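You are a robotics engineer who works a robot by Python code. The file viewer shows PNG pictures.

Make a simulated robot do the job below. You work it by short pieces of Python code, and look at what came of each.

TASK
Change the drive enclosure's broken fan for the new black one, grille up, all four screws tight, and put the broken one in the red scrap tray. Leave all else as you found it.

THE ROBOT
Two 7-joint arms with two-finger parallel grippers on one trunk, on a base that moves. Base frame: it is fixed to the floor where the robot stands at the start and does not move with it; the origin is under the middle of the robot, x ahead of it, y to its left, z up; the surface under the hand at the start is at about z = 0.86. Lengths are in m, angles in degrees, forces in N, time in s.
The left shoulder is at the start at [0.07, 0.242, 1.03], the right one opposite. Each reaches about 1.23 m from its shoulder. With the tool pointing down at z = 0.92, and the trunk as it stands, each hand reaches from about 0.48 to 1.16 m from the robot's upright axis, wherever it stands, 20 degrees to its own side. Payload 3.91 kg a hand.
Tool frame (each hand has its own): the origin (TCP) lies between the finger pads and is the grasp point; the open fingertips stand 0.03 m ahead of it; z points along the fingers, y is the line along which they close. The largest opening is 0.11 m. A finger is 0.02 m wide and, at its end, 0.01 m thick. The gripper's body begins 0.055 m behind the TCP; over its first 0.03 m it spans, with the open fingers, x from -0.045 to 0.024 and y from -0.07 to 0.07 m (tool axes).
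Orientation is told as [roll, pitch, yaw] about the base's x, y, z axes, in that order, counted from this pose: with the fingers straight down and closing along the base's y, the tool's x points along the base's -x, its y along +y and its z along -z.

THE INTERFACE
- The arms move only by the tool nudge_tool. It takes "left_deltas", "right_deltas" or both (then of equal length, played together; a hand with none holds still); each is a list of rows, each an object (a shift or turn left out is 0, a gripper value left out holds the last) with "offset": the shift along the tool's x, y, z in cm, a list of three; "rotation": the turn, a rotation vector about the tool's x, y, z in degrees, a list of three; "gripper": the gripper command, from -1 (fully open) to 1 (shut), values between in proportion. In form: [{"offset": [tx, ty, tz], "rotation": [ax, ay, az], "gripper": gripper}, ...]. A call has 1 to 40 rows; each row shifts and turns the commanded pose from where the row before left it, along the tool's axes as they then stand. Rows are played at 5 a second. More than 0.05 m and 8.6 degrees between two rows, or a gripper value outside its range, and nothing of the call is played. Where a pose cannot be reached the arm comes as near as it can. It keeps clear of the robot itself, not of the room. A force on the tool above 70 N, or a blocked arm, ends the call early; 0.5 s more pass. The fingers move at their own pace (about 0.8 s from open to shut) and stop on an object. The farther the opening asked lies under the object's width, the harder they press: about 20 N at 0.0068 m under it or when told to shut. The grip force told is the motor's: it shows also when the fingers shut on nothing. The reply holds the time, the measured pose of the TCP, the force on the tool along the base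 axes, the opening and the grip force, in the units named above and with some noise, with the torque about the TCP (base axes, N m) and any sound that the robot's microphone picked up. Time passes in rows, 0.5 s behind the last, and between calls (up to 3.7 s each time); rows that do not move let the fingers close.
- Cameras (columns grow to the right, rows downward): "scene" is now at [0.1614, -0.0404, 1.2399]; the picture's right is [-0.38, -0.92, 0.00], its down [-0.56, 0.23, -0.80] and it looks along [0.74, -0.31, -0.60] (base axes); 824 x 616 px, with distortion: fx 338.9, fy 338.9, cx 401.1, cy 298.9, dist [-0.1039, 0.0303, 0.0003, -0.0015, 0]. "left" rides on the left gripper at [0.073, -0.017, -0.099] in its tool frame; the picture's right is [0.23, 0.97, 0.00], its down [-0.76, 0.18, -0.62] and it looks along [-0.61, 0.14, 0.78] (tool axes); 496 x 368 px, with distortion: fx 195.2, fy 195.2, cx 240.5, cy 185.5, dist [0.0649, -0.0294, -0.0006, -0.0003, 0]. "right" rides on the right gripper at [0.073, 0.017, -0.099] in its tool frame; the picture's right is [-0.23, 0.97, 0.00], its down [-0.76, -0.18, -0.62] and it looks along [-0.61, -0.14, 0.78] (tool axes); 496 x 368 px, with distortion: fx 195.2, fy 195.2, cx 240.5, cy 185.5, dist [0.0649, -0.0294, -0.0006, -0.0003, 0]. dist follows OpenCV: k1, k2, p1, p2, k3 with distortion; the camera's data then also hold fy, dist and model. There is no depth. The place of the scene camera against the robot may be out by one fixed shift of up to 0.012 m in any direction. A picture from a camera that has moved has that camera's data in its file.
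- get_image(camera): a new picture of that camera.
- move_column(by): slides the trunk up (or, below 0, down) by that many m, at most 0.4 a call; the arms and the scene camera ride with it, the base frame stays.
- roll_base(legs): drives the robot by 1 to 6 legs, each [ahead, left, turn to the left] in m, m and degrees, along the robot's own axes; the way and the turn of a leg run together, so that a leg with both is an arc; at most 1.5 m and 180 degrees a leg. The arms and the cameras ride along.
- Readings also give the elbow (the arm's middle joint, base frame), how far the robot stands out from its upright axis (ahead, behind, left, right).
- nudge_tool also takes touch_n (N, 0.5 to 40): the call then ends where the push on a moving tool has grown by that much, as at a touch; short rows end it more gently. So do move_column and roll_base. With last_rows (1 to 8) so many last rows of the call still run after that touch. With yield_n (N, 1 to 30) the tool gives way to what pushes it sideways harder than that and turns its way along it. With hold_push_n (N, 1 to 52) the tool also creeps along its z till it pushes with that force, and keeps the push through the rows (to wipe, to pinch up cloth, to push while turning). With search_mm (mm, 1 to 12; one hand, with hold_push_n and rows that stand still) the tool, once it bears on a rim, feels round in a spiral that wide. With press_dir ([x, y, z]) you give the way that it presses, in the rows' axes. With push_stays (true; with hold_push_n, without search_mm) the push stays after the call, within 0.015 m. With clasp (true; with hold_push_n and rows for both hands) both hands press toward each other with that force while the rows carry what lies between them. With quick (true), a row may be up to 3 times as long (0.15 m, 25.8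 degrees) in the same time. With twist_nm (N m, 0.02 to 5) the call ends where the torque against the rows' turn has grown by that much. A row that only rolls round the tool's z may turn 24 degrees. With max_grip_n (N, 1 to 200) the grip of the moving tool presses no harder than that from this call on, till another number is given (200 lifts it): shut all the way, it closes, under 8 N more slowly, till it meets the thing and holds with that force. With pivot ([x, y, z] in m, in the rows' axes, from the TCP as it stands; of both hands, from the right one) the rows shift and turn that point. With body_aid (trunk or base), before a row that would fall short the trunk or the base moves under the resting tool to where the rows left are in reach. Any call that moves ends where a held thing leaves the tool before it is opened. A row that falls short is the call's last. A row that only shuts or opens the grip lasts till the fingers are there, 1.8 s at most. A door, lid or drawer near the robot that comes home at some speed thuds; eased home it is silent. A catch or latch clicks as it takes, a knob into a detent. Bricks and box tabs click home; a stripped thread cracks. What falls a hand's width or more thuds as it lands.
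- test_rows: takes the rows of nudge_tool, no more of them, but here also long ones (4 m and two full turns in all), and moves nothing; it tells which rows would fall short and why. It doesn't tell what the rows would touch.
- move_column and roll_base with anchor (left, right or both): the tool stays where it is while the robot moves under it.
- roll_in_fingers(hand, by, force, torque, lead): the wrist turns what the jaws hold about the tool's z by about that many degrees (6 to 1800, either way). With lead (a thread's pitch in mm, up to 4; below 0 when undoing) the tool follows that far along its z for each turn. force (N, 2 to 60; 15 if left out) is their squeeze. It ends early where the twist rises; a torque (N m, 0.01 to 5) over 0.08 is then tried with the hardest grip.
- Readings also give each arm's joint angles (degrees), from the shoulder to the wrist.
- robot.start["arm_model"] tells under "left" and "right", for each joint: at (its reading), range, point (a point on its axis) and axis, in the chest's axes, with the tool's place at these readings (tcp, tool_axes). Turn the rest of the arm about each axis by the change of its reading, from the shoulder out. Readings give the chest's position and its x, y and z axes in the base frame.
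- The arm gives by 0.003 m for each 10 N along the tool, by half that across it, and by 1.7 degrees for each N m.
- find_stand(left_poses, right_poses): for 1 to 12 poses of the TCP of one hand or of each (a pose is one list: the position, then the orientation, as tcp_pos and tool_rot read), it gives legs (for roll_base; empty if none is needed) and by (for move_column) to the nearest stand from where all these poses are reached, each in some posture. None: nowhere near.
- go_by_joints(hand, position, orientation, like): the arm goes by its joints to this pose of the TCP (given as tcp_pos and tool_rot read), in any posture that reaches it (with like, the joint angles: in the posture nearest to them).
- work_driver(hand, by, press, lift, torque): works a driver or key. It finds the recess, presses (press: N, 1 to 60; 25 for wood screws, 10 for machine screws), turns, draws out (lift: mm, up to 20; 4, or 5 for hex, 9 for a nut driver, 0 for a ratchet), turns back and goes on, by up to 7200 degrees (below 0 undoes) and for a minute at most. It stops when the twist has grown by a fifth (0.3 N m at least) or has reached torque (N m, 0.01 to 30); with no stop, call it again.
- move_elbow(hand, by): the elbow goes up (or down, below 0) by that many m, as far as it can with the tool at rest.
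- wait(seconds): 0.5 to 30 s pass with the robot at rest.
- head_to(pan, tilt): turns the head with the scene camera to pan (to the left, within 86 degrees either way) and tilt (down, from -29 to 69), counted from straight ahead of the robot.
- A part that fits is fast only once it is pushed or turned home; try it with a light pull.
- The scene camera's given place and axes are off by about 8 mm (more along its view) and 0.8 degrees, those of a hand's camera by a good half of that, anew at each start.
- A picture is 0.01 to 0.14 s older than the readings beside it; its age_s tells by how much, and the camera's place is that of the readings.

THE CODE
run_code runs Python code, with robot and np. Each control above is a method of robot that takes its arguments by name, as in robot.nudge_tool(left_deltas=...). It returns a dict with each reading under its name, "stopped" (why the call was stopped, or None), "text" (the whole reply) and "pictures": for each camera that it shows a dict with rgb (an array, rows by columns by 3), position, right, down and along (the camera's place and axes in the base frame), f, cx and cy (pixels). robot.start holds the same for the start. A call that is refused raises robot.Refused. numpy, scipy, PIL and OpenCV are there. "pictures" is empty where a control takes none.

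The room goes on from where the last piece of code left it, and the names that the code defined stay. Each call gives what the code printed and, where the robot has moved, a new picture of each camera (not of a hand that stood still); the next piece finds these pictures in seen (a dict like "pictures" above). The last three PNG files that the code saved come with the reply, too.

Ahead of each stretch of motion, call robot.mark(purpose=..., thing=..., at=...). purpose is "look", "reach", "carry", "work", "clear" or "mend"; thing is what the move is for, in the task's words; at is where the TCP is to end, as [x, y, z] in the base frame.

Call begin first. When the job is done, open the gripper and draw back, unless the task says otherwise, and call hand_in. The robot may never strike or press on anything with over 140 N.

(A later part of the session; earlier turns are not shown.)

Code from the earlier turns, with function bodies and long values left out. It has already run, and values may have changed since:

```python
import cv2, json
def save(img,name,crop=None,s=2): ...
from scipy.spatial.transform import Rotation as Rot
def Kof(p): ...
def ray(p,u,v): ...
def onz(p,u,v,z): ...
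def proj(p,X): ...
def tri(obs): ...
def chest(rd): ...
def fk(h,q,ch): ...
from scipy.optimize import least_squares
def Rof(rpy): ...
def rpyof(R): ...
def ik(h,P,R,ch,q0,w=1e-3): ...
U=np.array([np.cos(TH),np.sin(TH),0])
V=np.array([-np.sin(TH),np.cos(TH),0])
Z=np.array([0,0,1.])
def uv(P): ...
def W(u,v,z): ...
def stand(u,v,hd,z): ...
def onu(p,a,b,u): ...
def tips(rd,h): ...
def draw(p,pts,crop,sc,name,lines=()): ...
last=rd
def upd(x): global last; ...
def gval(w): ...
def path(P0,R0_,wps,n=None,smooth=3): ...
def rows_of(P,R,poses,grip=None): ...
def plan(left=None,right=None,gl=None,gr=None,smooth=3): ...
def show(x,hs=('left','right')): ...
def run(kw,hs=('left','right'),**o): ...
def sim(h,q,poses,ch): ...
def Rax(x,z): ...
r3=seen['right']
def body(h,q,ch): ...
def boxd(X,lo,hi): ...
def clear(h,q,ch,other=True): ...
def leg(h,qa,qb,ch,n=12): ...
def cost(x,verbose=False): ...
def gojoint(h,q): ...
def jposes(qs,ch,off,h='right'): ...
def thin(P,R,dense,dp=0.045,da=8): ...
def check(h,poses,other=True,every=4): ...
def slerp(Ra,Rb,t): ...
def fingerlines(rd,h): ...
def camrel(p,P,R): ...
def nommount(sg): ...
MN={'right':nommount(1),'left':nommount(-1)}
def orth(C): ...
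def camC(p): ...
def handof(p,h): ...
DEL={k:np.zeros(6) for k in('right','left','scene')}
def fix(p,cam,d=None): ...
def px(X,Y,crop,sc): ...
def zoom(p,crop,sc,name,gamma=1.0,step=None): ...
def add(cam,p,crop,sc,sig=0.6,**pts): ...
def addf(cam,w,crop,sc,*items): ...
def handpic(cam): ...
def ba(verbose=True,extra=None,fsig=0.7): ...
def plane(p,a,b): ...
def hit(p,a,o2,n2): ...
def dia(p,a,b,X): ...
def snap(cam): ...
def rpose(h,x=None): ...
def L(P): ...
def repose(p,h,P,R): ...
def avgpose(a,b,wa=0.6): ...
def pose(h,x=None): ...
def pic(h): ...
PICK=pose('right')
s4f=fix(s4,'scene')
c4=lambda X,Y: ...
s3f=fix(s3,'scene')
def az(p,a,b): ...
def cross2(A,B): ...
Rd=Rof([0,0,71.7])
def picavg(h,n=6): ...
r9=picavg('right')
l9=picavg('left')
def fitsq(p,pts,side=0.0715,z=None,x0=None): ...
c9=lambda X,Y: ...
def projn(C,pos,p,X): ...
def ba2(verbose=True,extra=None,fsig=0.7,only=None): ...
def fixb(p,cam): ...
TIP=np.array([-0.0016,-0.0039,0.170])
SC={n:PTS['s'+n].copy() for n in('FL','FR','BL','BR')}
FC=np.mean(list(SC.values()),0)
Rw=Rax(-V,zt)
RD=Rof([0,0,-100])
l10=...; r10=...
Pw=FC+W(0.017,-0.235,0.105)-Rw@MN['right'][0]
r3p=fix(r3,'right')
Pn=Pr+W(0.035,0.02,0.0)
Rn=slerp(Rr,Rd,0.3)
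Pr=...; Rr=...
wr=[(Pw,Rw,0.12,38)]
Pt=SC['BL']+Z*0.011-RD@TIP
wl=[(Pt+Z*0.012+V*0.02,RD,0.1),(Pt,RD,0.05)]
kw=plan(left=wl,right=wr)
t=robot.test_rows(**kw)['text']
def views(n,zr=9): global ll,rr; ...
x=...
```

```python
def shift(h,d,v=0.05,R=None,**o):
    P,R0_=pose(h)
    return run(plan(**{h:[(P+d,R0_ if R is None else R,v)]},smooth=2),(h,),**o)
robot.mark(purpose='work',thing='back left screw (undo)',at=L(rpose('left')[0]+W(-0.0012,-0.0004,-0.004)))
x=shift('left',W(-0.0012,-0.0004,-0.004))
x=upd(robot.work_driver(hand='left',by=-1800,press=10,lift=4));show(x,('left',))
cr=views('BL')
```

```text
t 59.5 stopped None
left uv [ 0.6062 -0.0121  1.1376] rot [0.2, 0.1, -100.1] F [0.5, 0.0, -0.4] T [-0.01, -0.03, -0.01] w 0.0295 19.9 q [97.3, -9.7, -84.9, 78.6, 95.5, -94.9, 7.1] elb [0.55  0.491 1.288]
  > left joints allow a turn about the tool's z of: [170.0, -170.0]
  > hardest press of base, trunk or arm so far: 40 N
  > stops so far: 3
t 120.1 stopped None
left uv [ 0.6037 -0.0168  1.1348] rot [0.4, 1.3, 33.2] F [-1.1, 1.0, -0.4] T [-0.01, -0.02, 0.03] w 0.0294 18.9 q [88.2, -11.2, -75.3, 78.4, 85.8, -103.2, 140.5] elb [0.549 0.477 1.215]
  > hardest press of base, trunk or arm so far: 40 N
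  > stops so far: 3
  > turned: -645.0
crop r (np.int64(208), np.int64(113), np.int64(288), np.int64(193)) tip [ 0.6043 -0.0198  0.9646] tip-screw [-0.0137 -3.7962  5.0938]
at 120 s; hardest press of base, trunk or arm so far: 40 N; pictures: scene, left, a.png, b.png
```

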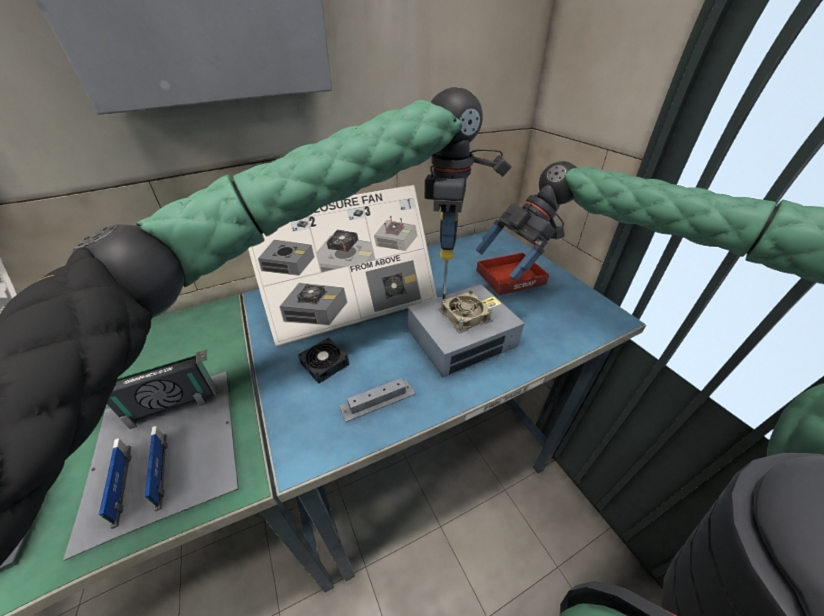

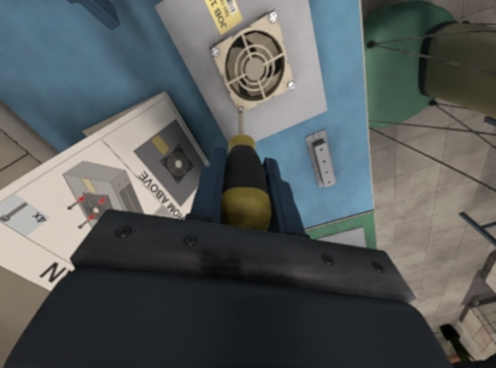

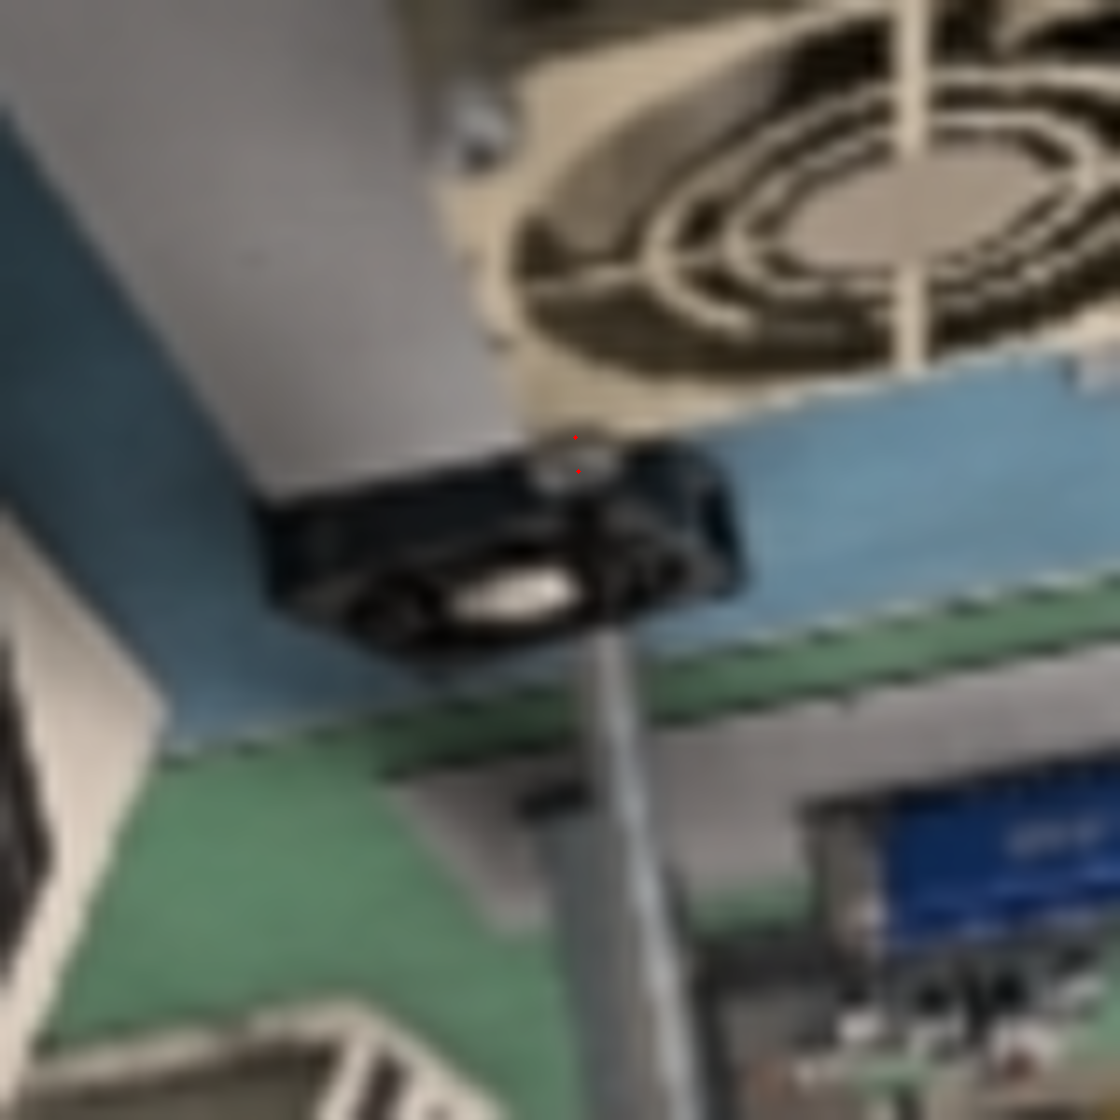

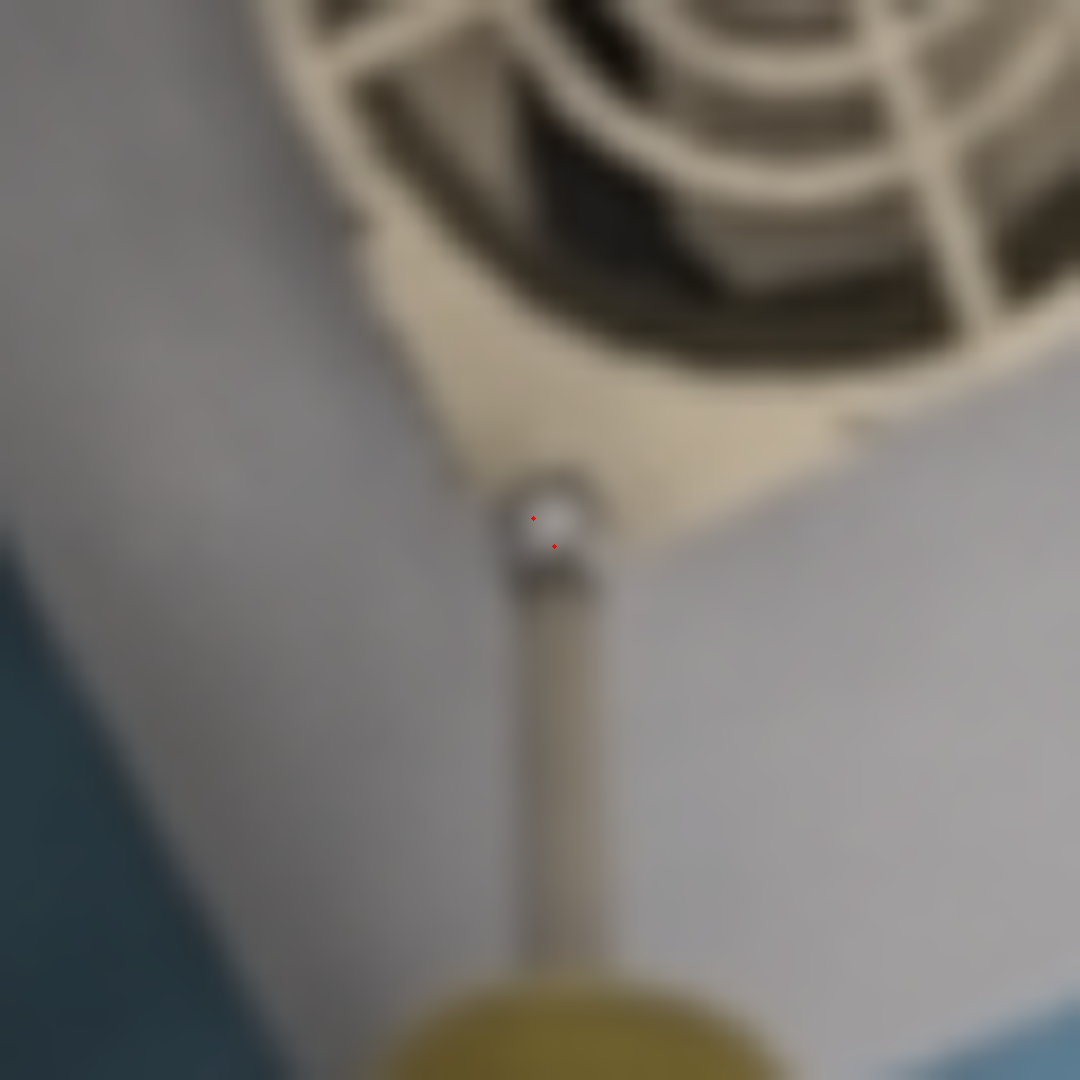

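```python
from scipy.ndimage import map_coordinates, gaussian_filter
ZE=0.931
def rect(cu,cv,yaw,a,b,z):
    c,s_=np.cos(yaw),np.sin(yaw)
    return [W(cu+i*a/2*c-j*b/2*s_,cv+i*a/2*s_+j*b/2*c,z) for i,j in[(-1,1),(1,1),(1,-1),(-1,-1)]]
def segs(C): return [(C[i],C[(i+1)%len(C)]) for i in range(len(C))]
def handmask(cam,w):
    m=np.zeros((368,496),np.uint8)
    if cam=='scene': return np.zeros((616,824),np.uint8)
    p=fix(handpic(cam),cam)
    body={'right':[(0,330),(50,285),(80,232),(405,188),(440,215),(450,255),(496,320),(496,368),(0,368)],'left':[(0,330),(60,265),(48,245),(78,195),(110,203),(390,243),(420,295),(470,368),(0,368)]}[cam]
    cv2.fillPoly(m,[np.array(body,np.int32)],1)
    for sg in(-1,1):
        pts=[[x_,sg*(w/2+y_),z_] for x_ in(-.011,.011) for y_,z_ in[(-.001,.031),(.011,.031),(-.001,-.055),(.018,-.055),(.017,.011)]]
        cv2.fillConvexPoly(m,cv2.convexHull(proj(p,pts).astype(np.int32)),1)
    return cv2.dilate(m,np.ones((5,5),np.uint8))
def hullmask(m,p,pts,grow=3):
    k=np.zeros_like(m);cv2.fillConvexPoly(k,cv2.convexHull(proj(p,pts).round().astype(np.int32)),1)
    return m|cv2.dilate(k,np.ones((2*grow+1,)*2,np.uint8))
def edgepts(p,S,mask,rng=3.5,step=3,minc=4):
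    img=gaussian_filter((p['rgb']/255.)**1.5*255,(.5,.5,0));out=[];H,Wd=mask.shape
    for k,(A,B) in enumerate(S):
        n=max(int(np.linalg.norm(np.diff(proj(p,[A,B]),axis=0))/step),3);n=min(n,60)
        for t in np.linspace(.06,.94,n):
            X=A+(B-A)*t
            d=X-p['position']
            if d@p['along']<0.5*np.linalg.norm(d): continue
            q=proj(p,[X,X+(B-A)*.01]);d=q[1]-q[0];d/=np.linalg.norm(d);nr=np.array([-d[1],d[0]]);q=q[0]
            if not(6<q[0]<Wd-6 and 6<q[1]<H-6) or mask[int(q[1]),int(q[0])]: continue
            ss=np.arange(-rng-1,rng+1.01,.25);P_=q+ss[:,None,None]*nr+np.array([-1,0,1])[None,:,None]*d
            v=np.stack([map_coordinates(img[...,c],[P_[...,1],P_[...,0]],order=1).mean(1) for c in range(3)],1)
            g=np.linalg.norm(v[4:]-v[:-4],axis=1);s2=ss[2:-2];i=g.argmax()
            if g[i]<minc or i<2 or i>len(g)-3: continue
            w_=np.maximum(g-0.6*g[i],0)*(abs(s2-s2[i])<1.6)
            out.append((k,t,q+nr*(w_@s2)/w_.sum(),nr))
    return out
def edgeres(p,S,E):
    X=np.array([S[k][0]+(S[k][1]-S[k][0])*t for k,t,q,nr in E])
    return ((proj(p,X)-np.array([e[2] for e in E]))*np.array([e[3] for e in E])).sum(1)
def fanbox(c=None,z0=0.931): return rect(FC@U,FC@V,0,.086,.086,z0)+rect(FC@U,FC@V,0,.082,.082,z0+.03)
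p9=fixb(r9,'right');m9=hullmask(handmask('right',.11),p9,fanbox())
LAB=[onz(p9,*px(*a,(90,0),6),ZE) for a in[(526,112),(765,22),(886,495),(690,558)]];print(uv(LAB))
par=np.array([0.5685,-0.0512,-0.008,0.16,0.2,*uv(np.mean(LAB,0))[:2],-0.06,0.026,0.056])
def model(par): return segs(rect(*par[:5],ZE))+segs(rect(*par[5:],ZE))
for it in range(3):
    E=edgepts(p9,model(par),m9);o=least_squares(lambda x:edgeres(p9,model(x),E),par,x_scale=1e-3,loss='soft_l1',f_scale=.3);par=o.x
print(par,len(E),np.std(o.fun))
draw(p9,[],(90,0,350,230),5,'a.png',[[a+(b-a)*t for t in np.linspace(0,1,10)] for a,b in model(par)])
```

```text
[[ 0.5941 -0.1473  0.931 ]
 [ 0.5639 -0.1485  0.931 ]
 [ 0.5615 -0.0987  0.931 ]
 [ 0.5916 -0.097   0.931 ]]
[ 0.5687 -0.0512 -0.0099  0.1601  0.1993  0.4872 -0.1508 -0.0667 -0.0014 -0.0002] 154 0.2968772276486972
at 120 s; hardest press of base, trunk or arm so far: 40 N; pictures: a.png
```

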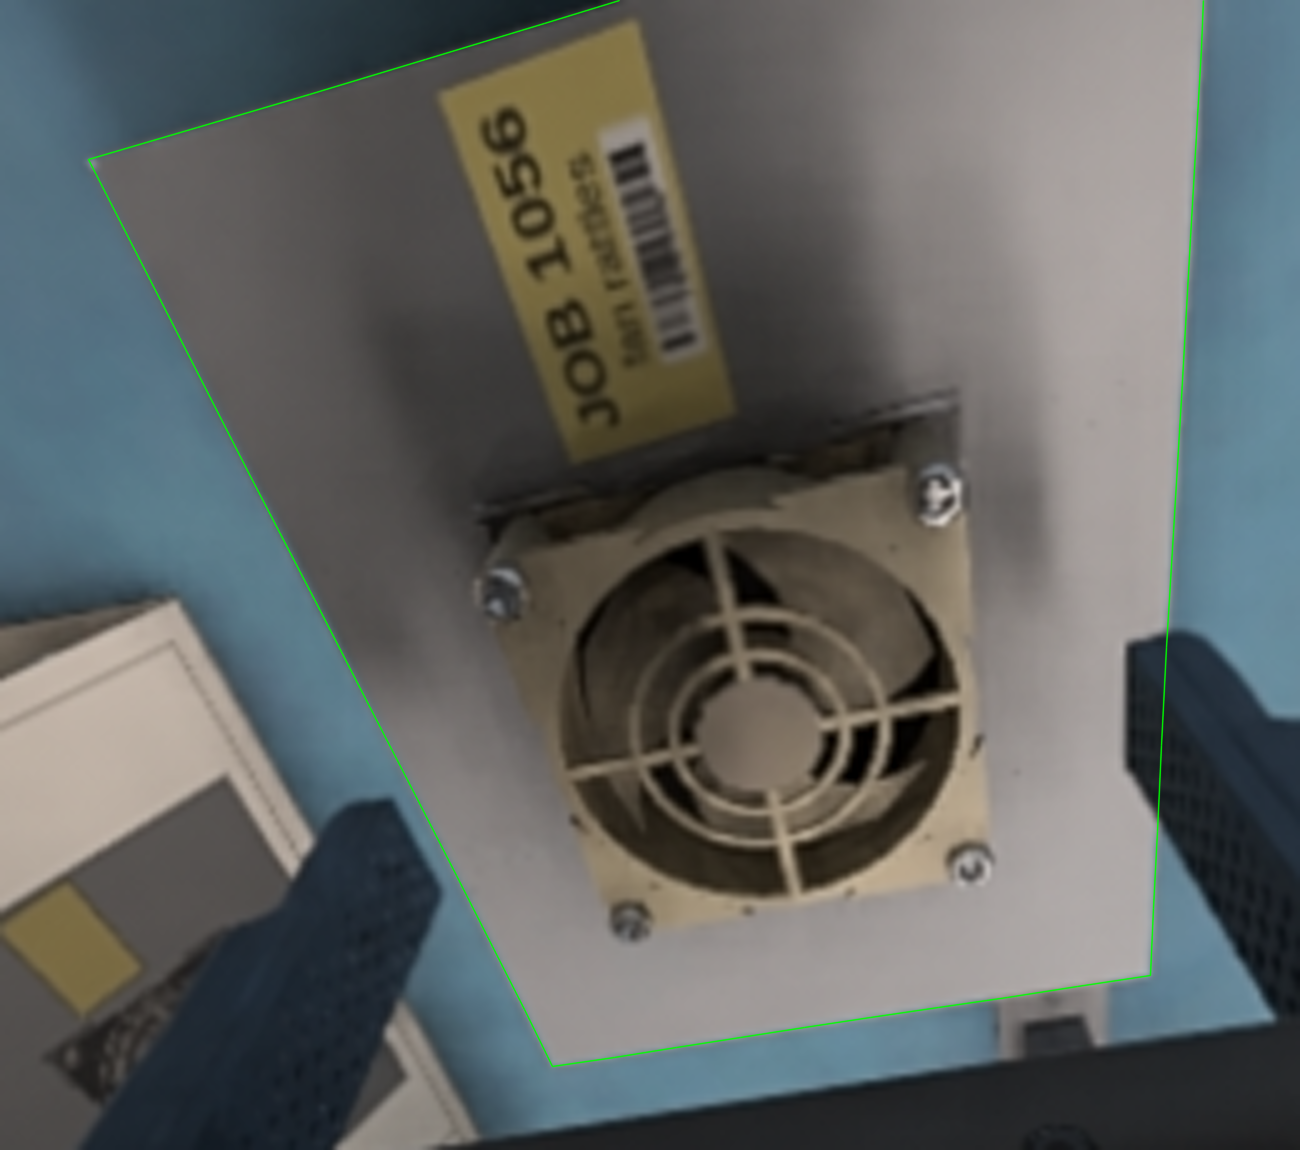

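```python
par=np.array([0.5687,-0.0512,-0.0099,0.16,0.1995,*uv(np.mean(LAB,0))[:2],0.045,0.030,0.050])
for it in range(3):
    E=edgepts(p9,model(par),m9);o=least_squares(lambda x:edgeres(p9,model(x),E),par,x_scale=1e-3,loss='soft_l1',f_scale=.3);par=o.x
print(par,len(E),np.std(o.fun))
ENC=par.copy();ENC[3:5]=0.16,0.1996
def screws(z=0.9595):
    C=rect(ENC[0],ENC[1],ENC[2],.0715,.0715,z);return dict(FL=C[0],BL=C[1],BR=C[2],FR=C[3])
SC=screws();FC=np.mean(list(SC.values()),0)
def locate(p,cam,w=None,extra=(),quiet=False,sig=(.0015,.003),S=None,fan=True):
    S=S or model(ENC);w=last[cam+'_grip_width'] if w is None else w
    pf=fix(p,cam);m=handmask(cam,w)
    if fan: m=hullmask(m,pf,fanbox(),2)
    for pts in extra: m=hullmask(m,pf,pts,2)
    if cam=='left': m[100:260,222:275]=1
    e=np.zeros(6);sg=np.r_[[sig[0]]*3,[sig[1]]*3]
    for rng in(4,2.5,2):
        E=edgepts(fix(p,cam,DEL[cam]+e),S,m,rng)
        o=least_squares(lambda x:np.r_[edgeres(fix(p,cam,DEL[cam]+x),S,E)/.5,x/sg],e,x_scale=sg,loss='cauchy');e=o.x
    q=fix(p,cam,DEL[cam]+e)
    # hand pose that goes with the refined camera
    Cc=camC(q)@Rot.from_rotvec(DEL[cam][3:]).as_matrix().T;pos=q['position']-Cc@DEL[cam][:3];R=Cc@MN[cam][1].T;P=pos-R@MN[cam][0]
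    q['hand']=(P,R);q['e']=e
    if not quiet: print(cam,'edges',len(E),np.bincount([k[0] for k in E],minlength=8),'rms',(np.median(abs(o.fun[:-6]))*.5).round(2),'cam e',(e[:3]*1000).round(1),np.degrees(e[3:]).round(2),'hand shift uv',(uv(P-handof(p,cam)[0])*1000).round(1))
    return q
q9=locate(r9,'right',.11);q10=locate(r10,'right',.11);ql9=locate(l9,'left',.03);ql10=locate(l10,'left',.03);qr=locate(rr,'right');ql=locate(ll,'left')
draw(ql,list(SC.values()),(190,0,340,150),9,'a.png',[[a+(b-a)*t for t in np.linspace(0,1,10)] for a,b in model(ENC)])
draw(qr,list(SC.values()),(160,20,340,200),8,'b.png',[[a+(b-a)*t for t in np.linspace(0,1,10)] for a,b in model(ENC)])
draw(q10,list(SC.values()),(170,40,330,200),9,'c.png')
```

```text
[ 0.5687 -0.0512 -0.0099  0.1601  0.1993  0.5782 -0.1229  0.041   0.0298  0.05  ] 216 0.6270170127922527
right edges 232 [40 59 24 36 11 26 11 25] rms 0.09 cam e [-0.1 -0.4 -0.3] [-0.04  0.07  0.05] hand shift uv [-0.1 -0.4 -0. ]
right edges 223 [36 58 27 35 10 23 13 21] rms 0.07 cam e [-0.3 -0.1 -0.3] [-0.03 -0.06  0.05] hand shift uv [ 0.4 -0.4  0.2]
left edges 132 [41 26 28 29  0  1  5  2] rms 0.07 cam e [-0.1  0.4 -0.5] [0.01 0.22 0.03] hand shift uv [0.3 0.3 0.6]
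left edges 112 [37  3 28 34  0  2  5  3] rms 0.05 cam e [ 0.8 -0.1  0.6] [-0.01  0.31  0.14] hand shift uv [ 1.4  0.5 -0.5]
right edges 117 [ 5 33  0 41  0 12 13 13] rms 0.12 cam e [-0.3 -2.4 -0.3] [-0.04  0.06  0.02] hand shift uv [-0.3 -0.6 -2.2]
left edges 127 [18 46  0 39  8 11  0  5] rms 0.05 cam e [-0.2 -0.1  0.3] [-0.02  0.09 -0.03] hand shift uv [ 0.1  0.1 -0.2]
at 120 s; hardest press of base, trunk or arm so far: 40 N; pictures: a.png, b.png, c.png
```

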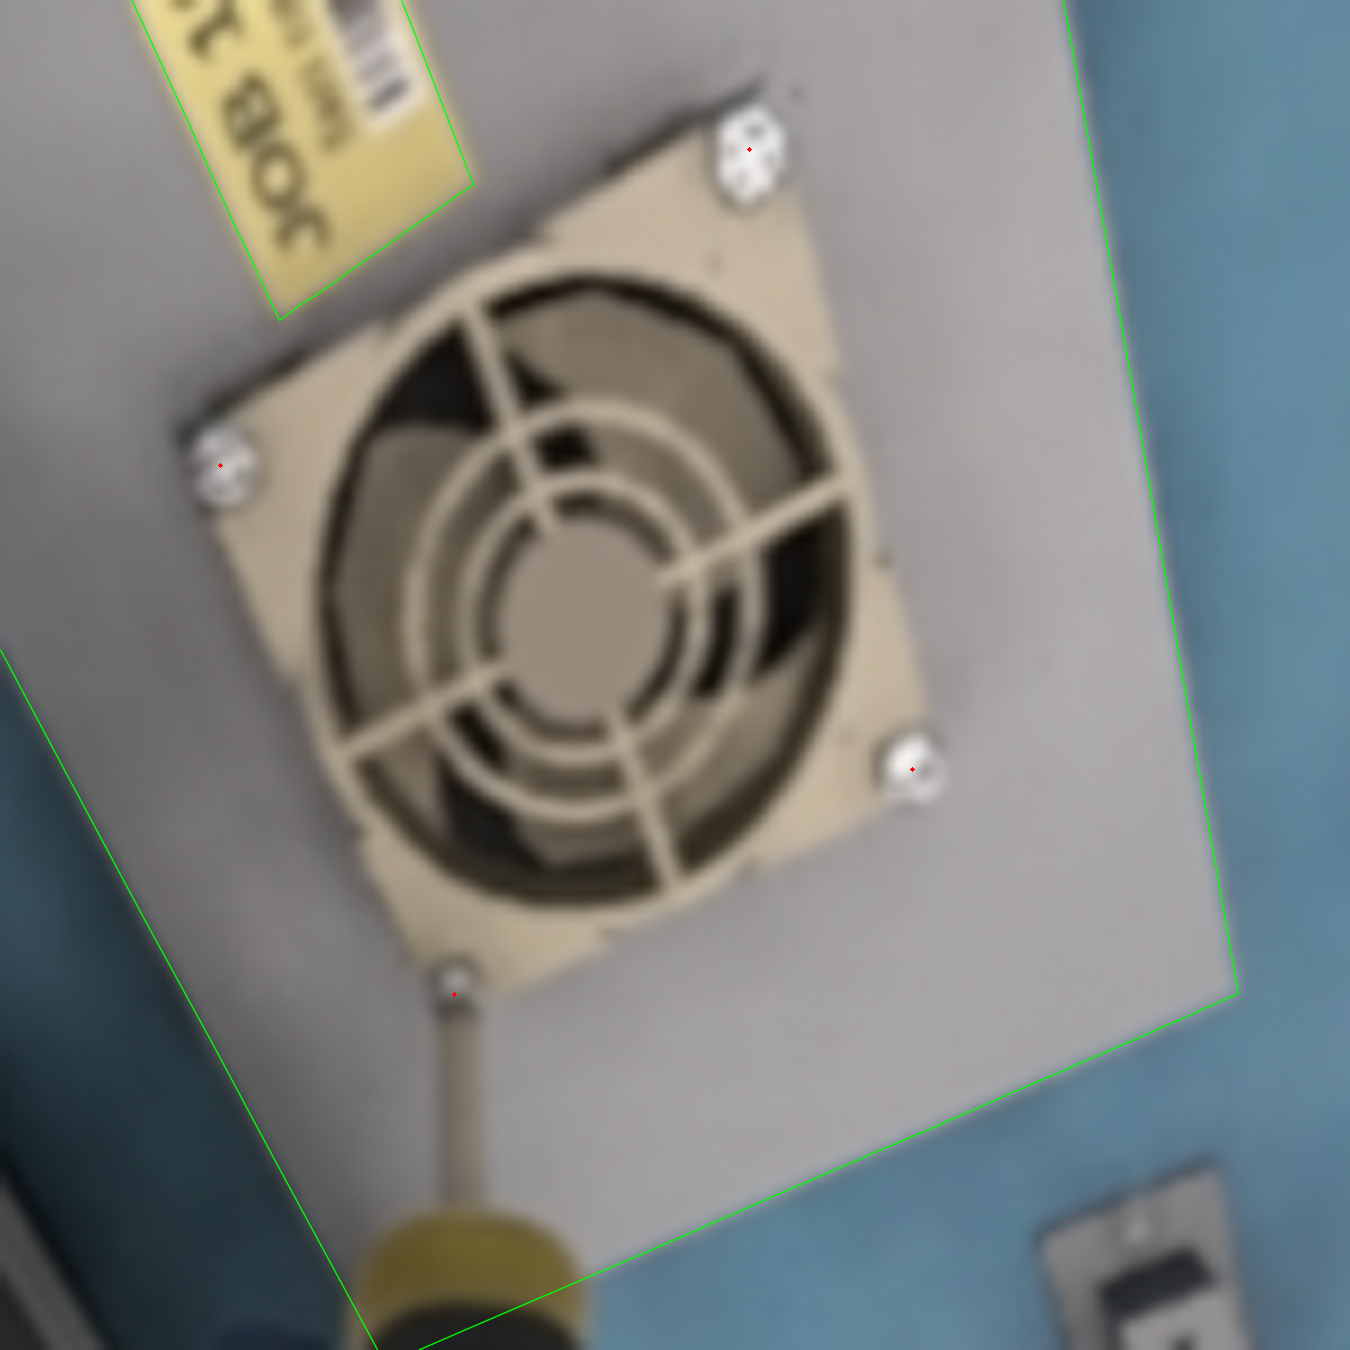

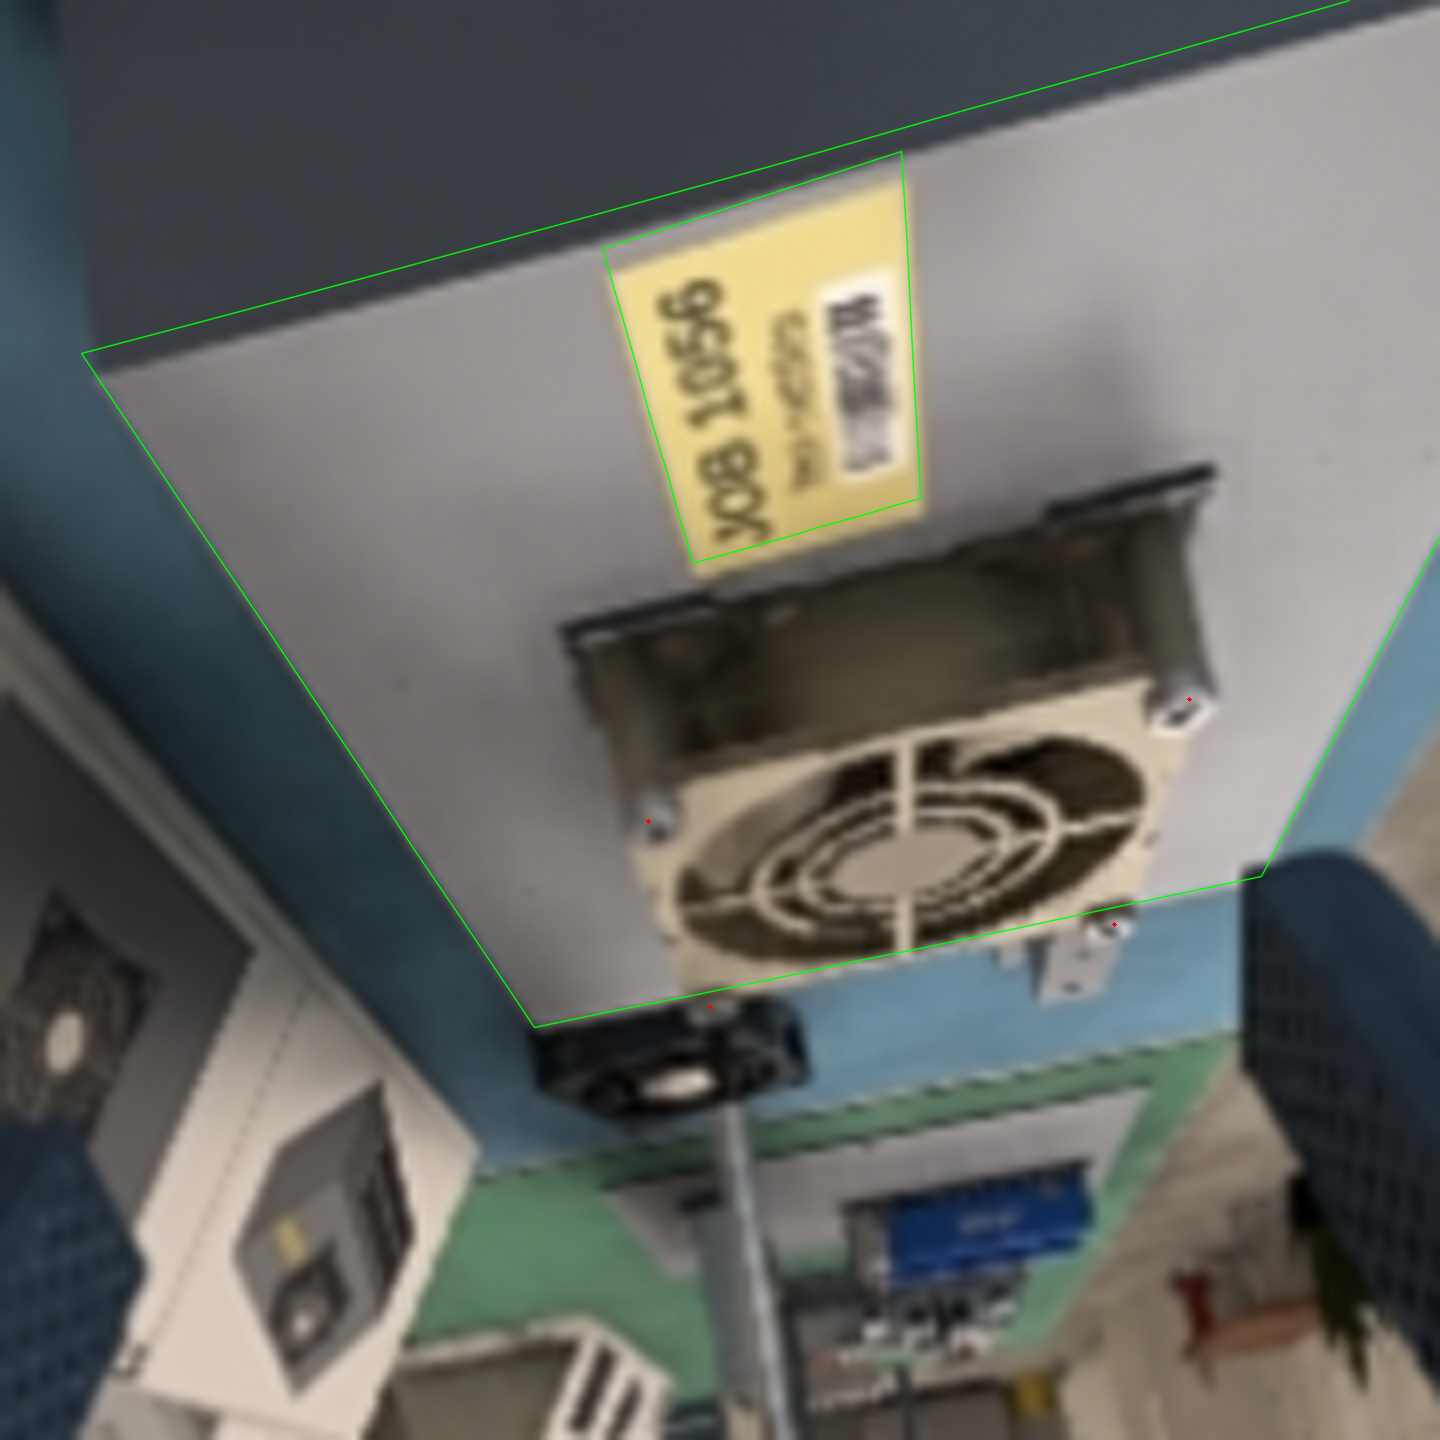

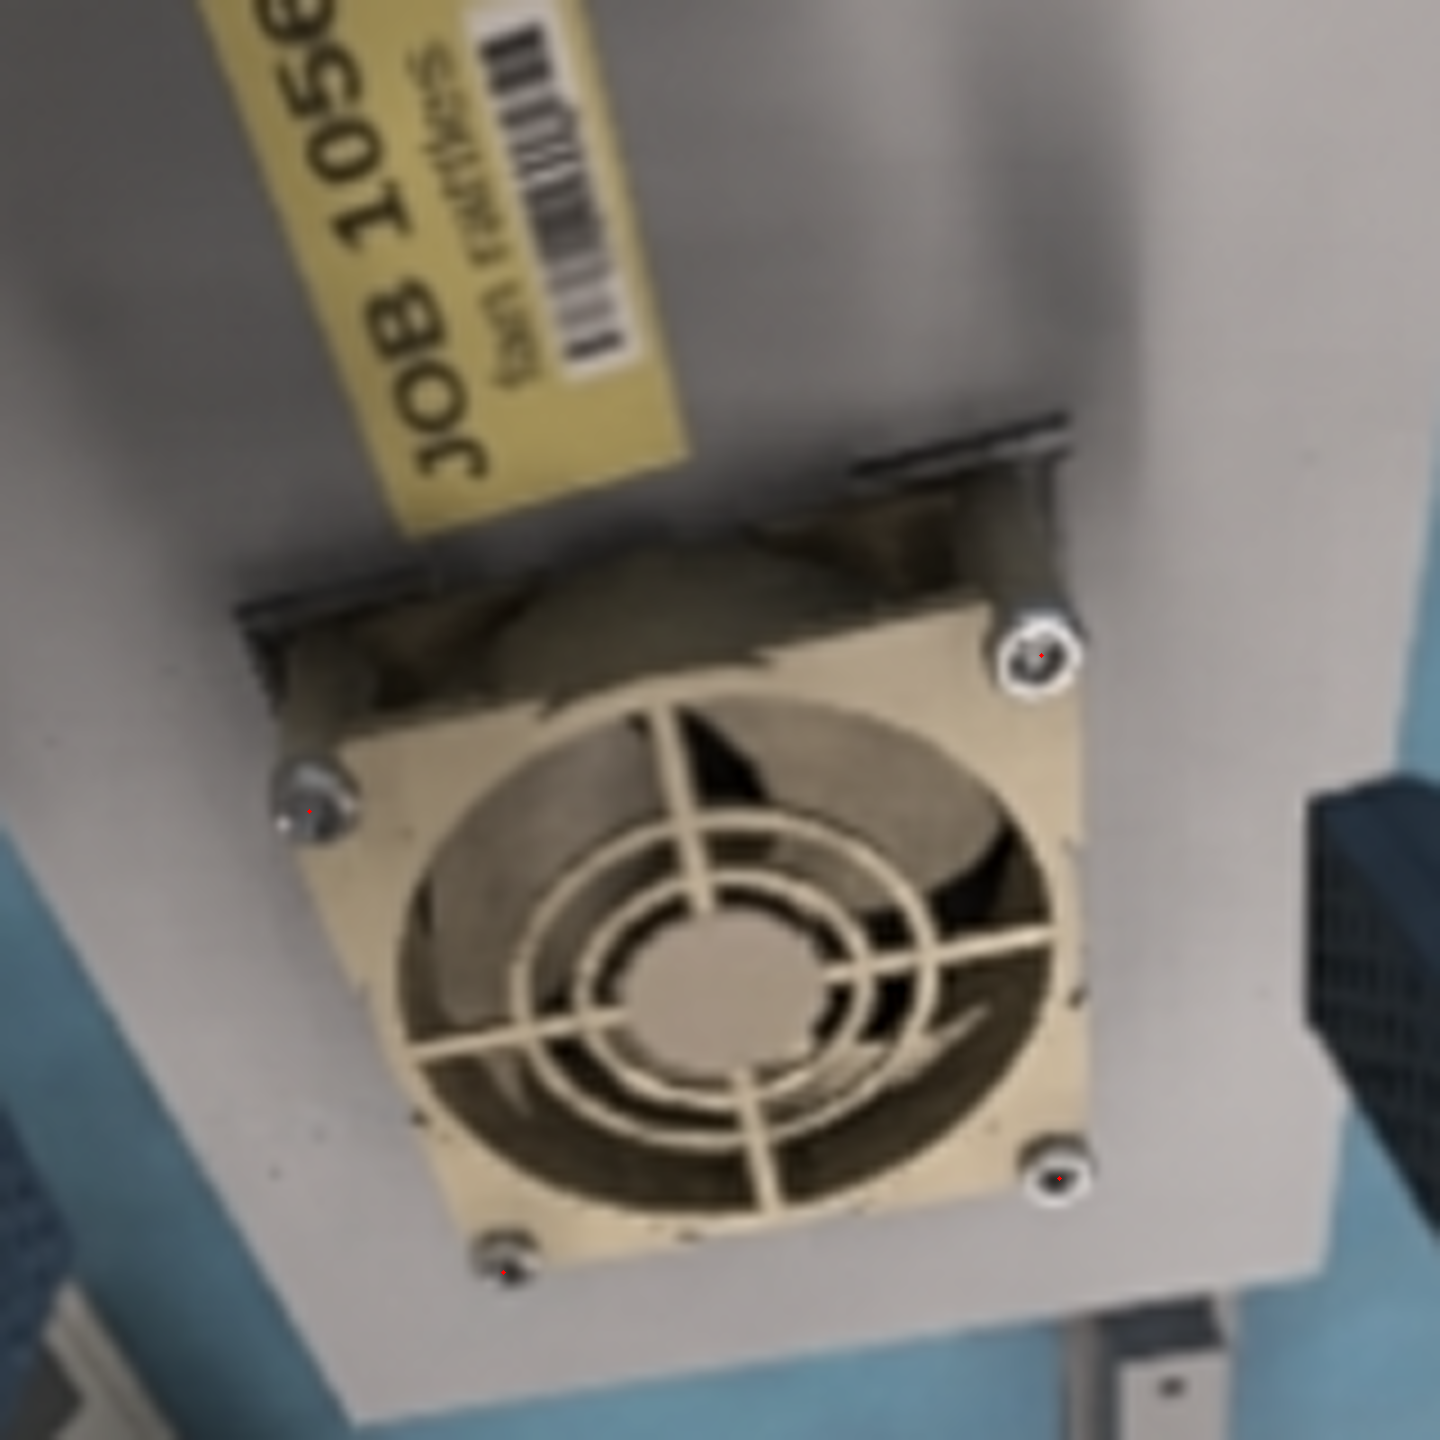

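```python
def screws(z=0.9593):
    C=rect(ENC[0],ENC[1],ENC[2],.071,.071,z);return dict(FL=C[0],BL=C[1],BR=C[2],FR=C[3])
SC=screws()
def locate(p,cam,w=None,extra=(),quiet=False,sig=(.002,.003),S=None,fan=True,coarse=4):
    S=S or model(ENC);w=last[cam+'_grip_width'] if w is None else w
    pf=fix(p,cam);m=handmask(cam,w)
    if fan: m=hullmask(m,pf,fanbox(),2)
    for pts in extra: m=hullmask(m,pf,pts,2)
    if cam=='left': m[100:260,222:275]=1
    e=np.zeros(6);sg=np.r_[[sig[0]]*3,[sig[1]]*3]
    for rng,SS,ls in((7,S[:coarse],'soft_l1'),(3,S,'soft_l1'),(2,S,'cauchy')):
        E=edgepts(fix(p,cam,DEL[cam]+e),SS,m,rng)
        o=least_squares(lambda x:np.r_[edgeres(fix(p,cam,DEL[cam]+x),SS,E)/.5,x/sg],e,x_scale=sg,loss=ls);e=o.x
    q=fix(p,cam,DEL[cam]+e)
    Cc=camC(q)@Rot.from_rotvec(DEL[cam][3:]).as_matrix().T;pos=q['position']-Cc@DEL[cam][:3];R=Cc@MN[cam][1].T;P=pos-R@MN[cam][0]
    q['hand']=(P,R);q['e']=e
    if not quiet: print(cam,'edges',len(E),np.bincount([k[0] for k in E],minlength=8),'med',(np.median(abs(o.fun[:-6]))*.5).round(2),'cam e',(e[:3]*1000).round(1),np.degrees(e[3:]).round(2),'hand shift uv',(uv(P-handof(p,cam)[0])*1000).round(1))
    return q
qr=locate(rr,'right')
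def tipfrom(a,b,z=0.170):
    return onz(fix(handpic('left'),'left'),a,b,z)
print(tipfrom(*px(528,528,(210,80),18)))
TIP=tipfrom(*px(553,578,(210,80),18));print(TIP)
P,R=ql['hand'];print('tip-screw',uv(P+R@TIP-SC['BL'])*1000,rpyof(R))
shaft=[P+R@(TIP*t) for t in(1,1-0.0155/0.17,0.6)]
draw(qr,list(SC.values())+shaft,(200,90,320,210),12,'a.png',[[a+(b-a)*t for t in np.linspace(0,1,10)] for a,b in model(ENC)])
print(uv(rpose('right')[0]),uv(handof(snap('right'),'right')[0]),uv(qr['hand'][0]))
```

```text
right edges 166 [ 5 32 60 40  0 11  8 10] med 0.05 cam e [-1.1 -3.3 -3.3] [-0.15  0.1   0.09] hand shift uv [-0.1 -3.9 -2.4]
[-0.0024 -0.0041  0.17  ]
[-0.0055 -0.0015  0.17  ]
tip-screw [0.3028 0.9683 4.9965] [ 0.4765  1.2171 33.2893]
[ 0.6038 -0.1633  1.0404] [ 0.6031 -0.1639  1.0413] [ 0.6034 -0.1674  1.0383]
at 120 s; hardest press of base, trunk or arm so far: 40 N; pictures: a.png
```

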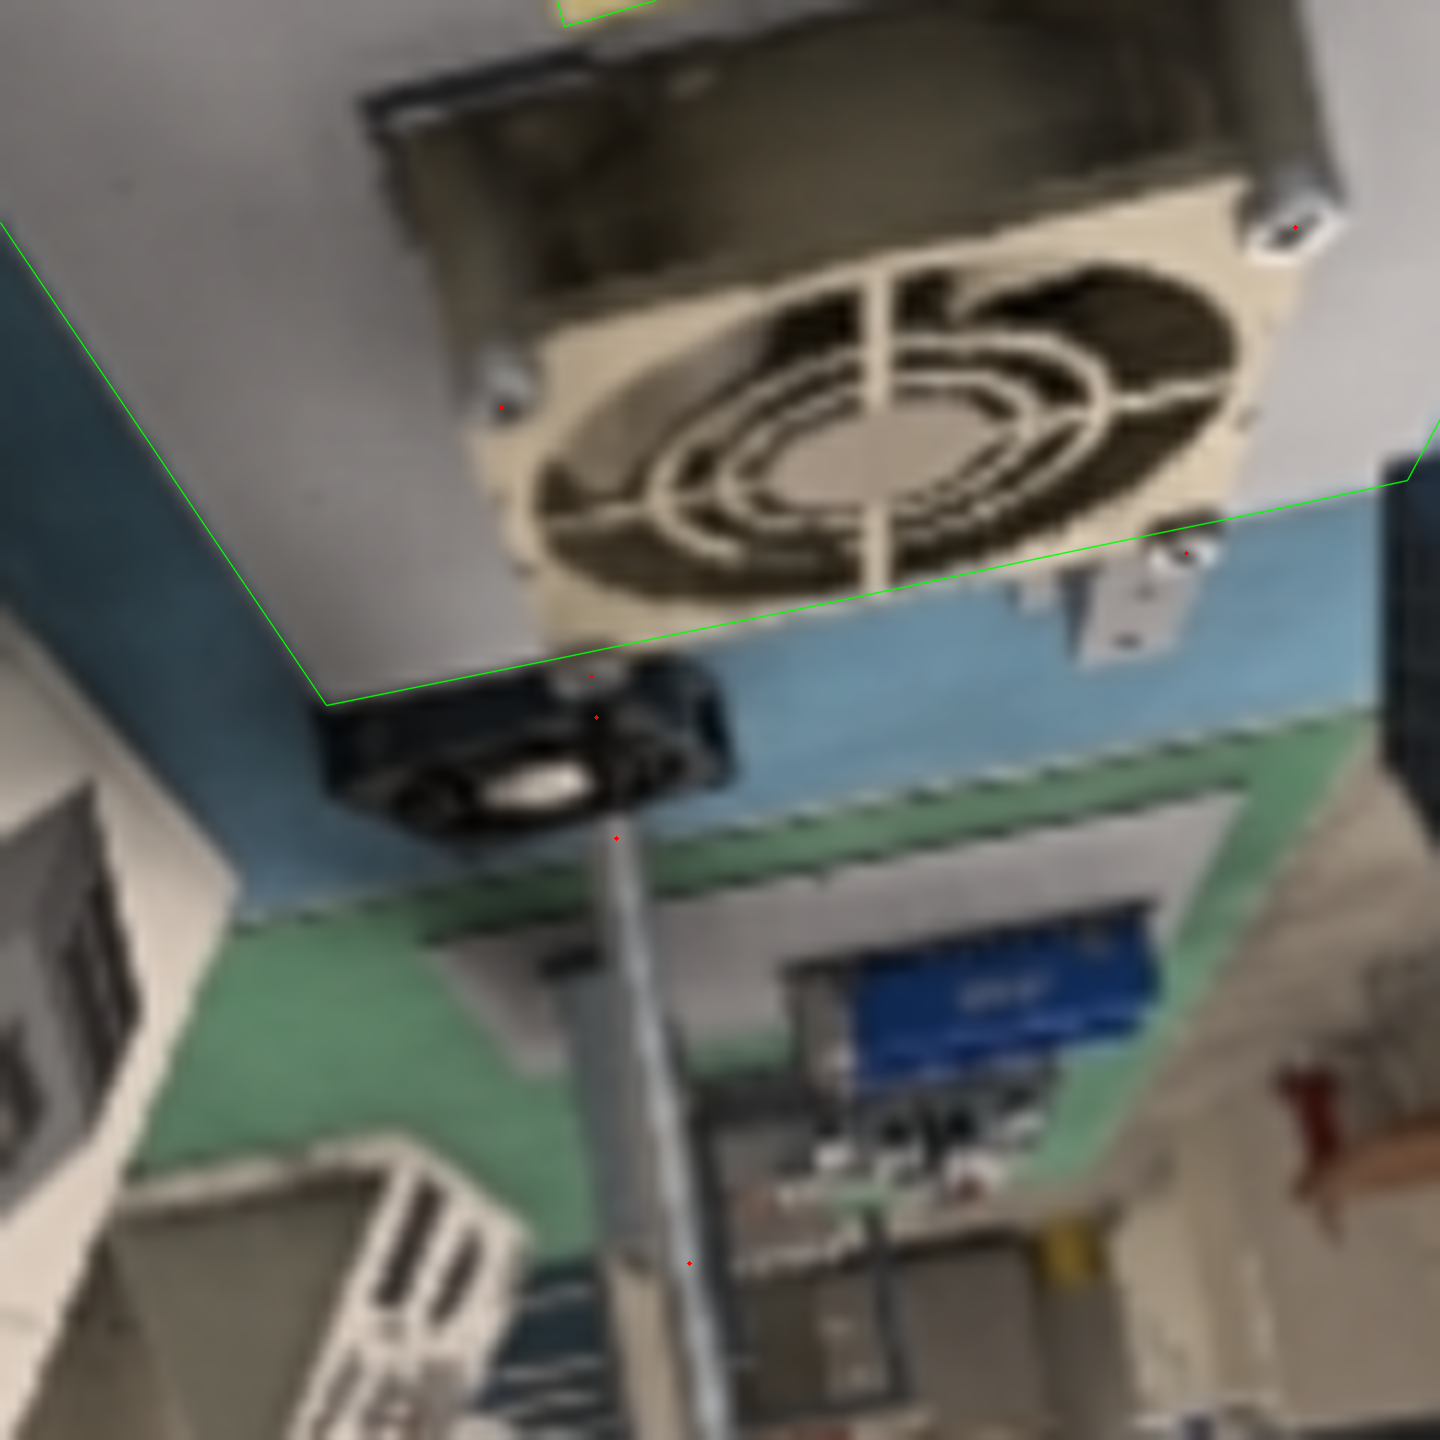

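```python
TIP=np.array([-0.0055,-0.0016,0.1713])
def goto_screw(n,yaw,above=0.009,rise=0.0,lift=0.008):
    q=locate(picavg('left',3),'left');P,R=q['hand']
    Rt=Rof([0,0,yaw]);T0=P+R@TIP;T1=SC[n]+Z*(above+rise)
    top=max(T0[2]+lift,T1[2]+0.002)
    wps=[(np.r_[T0[:2],top],slerp(R,Rt,0.03),0.05,42),(np.r_[T1[:2],top],slerp(R,Rt,0.93),0.1,42),(T1,Rt,0.05,42)]
    ps=[(p-r_@TIP,r_) for p,r_ in path(T0,R,wps,smooth=2)]
    robot.mark(purpose='carry',thing='screwdriver to the screw '+n,at=L(ps[-1][0]))
    return run(dict(left_deltas=rows_of(P,R,ps)),('left',))
def views(n,rise=0.0):
    global rr,ll,qr,ql
    rr=picavg('right');ll=picavg('left');ql=locate(ll,'left');qr=locate(rr,'right')
    Pl,Rl=ql['hand'];T=Pl+Rl@TIP;S_=SC[n]+Z*rise
    c=proj(qr,S_)[0].astype(int);cr=(int(c[0]-30),int(c[1]-20),int(c[0]+30),int(c[1]+45))
    draw(qr,[T,S_,Pl+Rl@(TIP*(1-.0155/.171)),Pl+Rl@(TIP*.75)],cr,14,'a.png')
    draw(ql,[T,S_],(215,90,265,140),18,'b.png')
    print('crop r',cr,'tip-screw',(uv(T-S_)*1000).round(1))
    return T-S_
x=goto_screw('FL',-100);d=views('FL')
```

```text
left edges 127 [18 46  0 39  8 11  0  5] med 0.04 cam e [-0.2 -0.1  0.3] [-0.02  0.09 -0.03] hand shift uv [ 0.1  0.1 -0.2]
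t 124.2 stopped None
left uv [ 0.5337 -0.0082  1.1399] rot [0.3, 0.0, -100.0] F [0.1, 0.6, -0.7] T [0.0, 0.03, -0.01] w 0.0294 19.3 q [92.1, -9.8, -79.8, 87.6, 90.9, -99.6, 16.0] elb [0.551 0.493 1.255]
  > left joints allow a turn about the tool's z of: [180.0, -160.0]
  > hardest press of base, trunk or arm so far: 40 N
  > stops so far: 3
left edges 107 [39 25  0 43  0  0  0  0] med 0.11 cam e [1.4 0.2 0.1] [-0.03  0.05  0.02] hand shift uv [1.5 0.3 0.1]
right edges 168 [ 6 32 60 40  0 11 10  9] med 0.06 cam e [-0.9 -3.4 -3.5] [-0.15  0.07  0.1 ] hand shift uv [-0.3 -3.9 -2.5]
crop r (268, 115, 328, 180) tip-screw [1.8 1.1 9.4]
at 124 s; hardest press of base, trunk or arm so far: 40 N; pictures: scene, left, a.png, b.png
```

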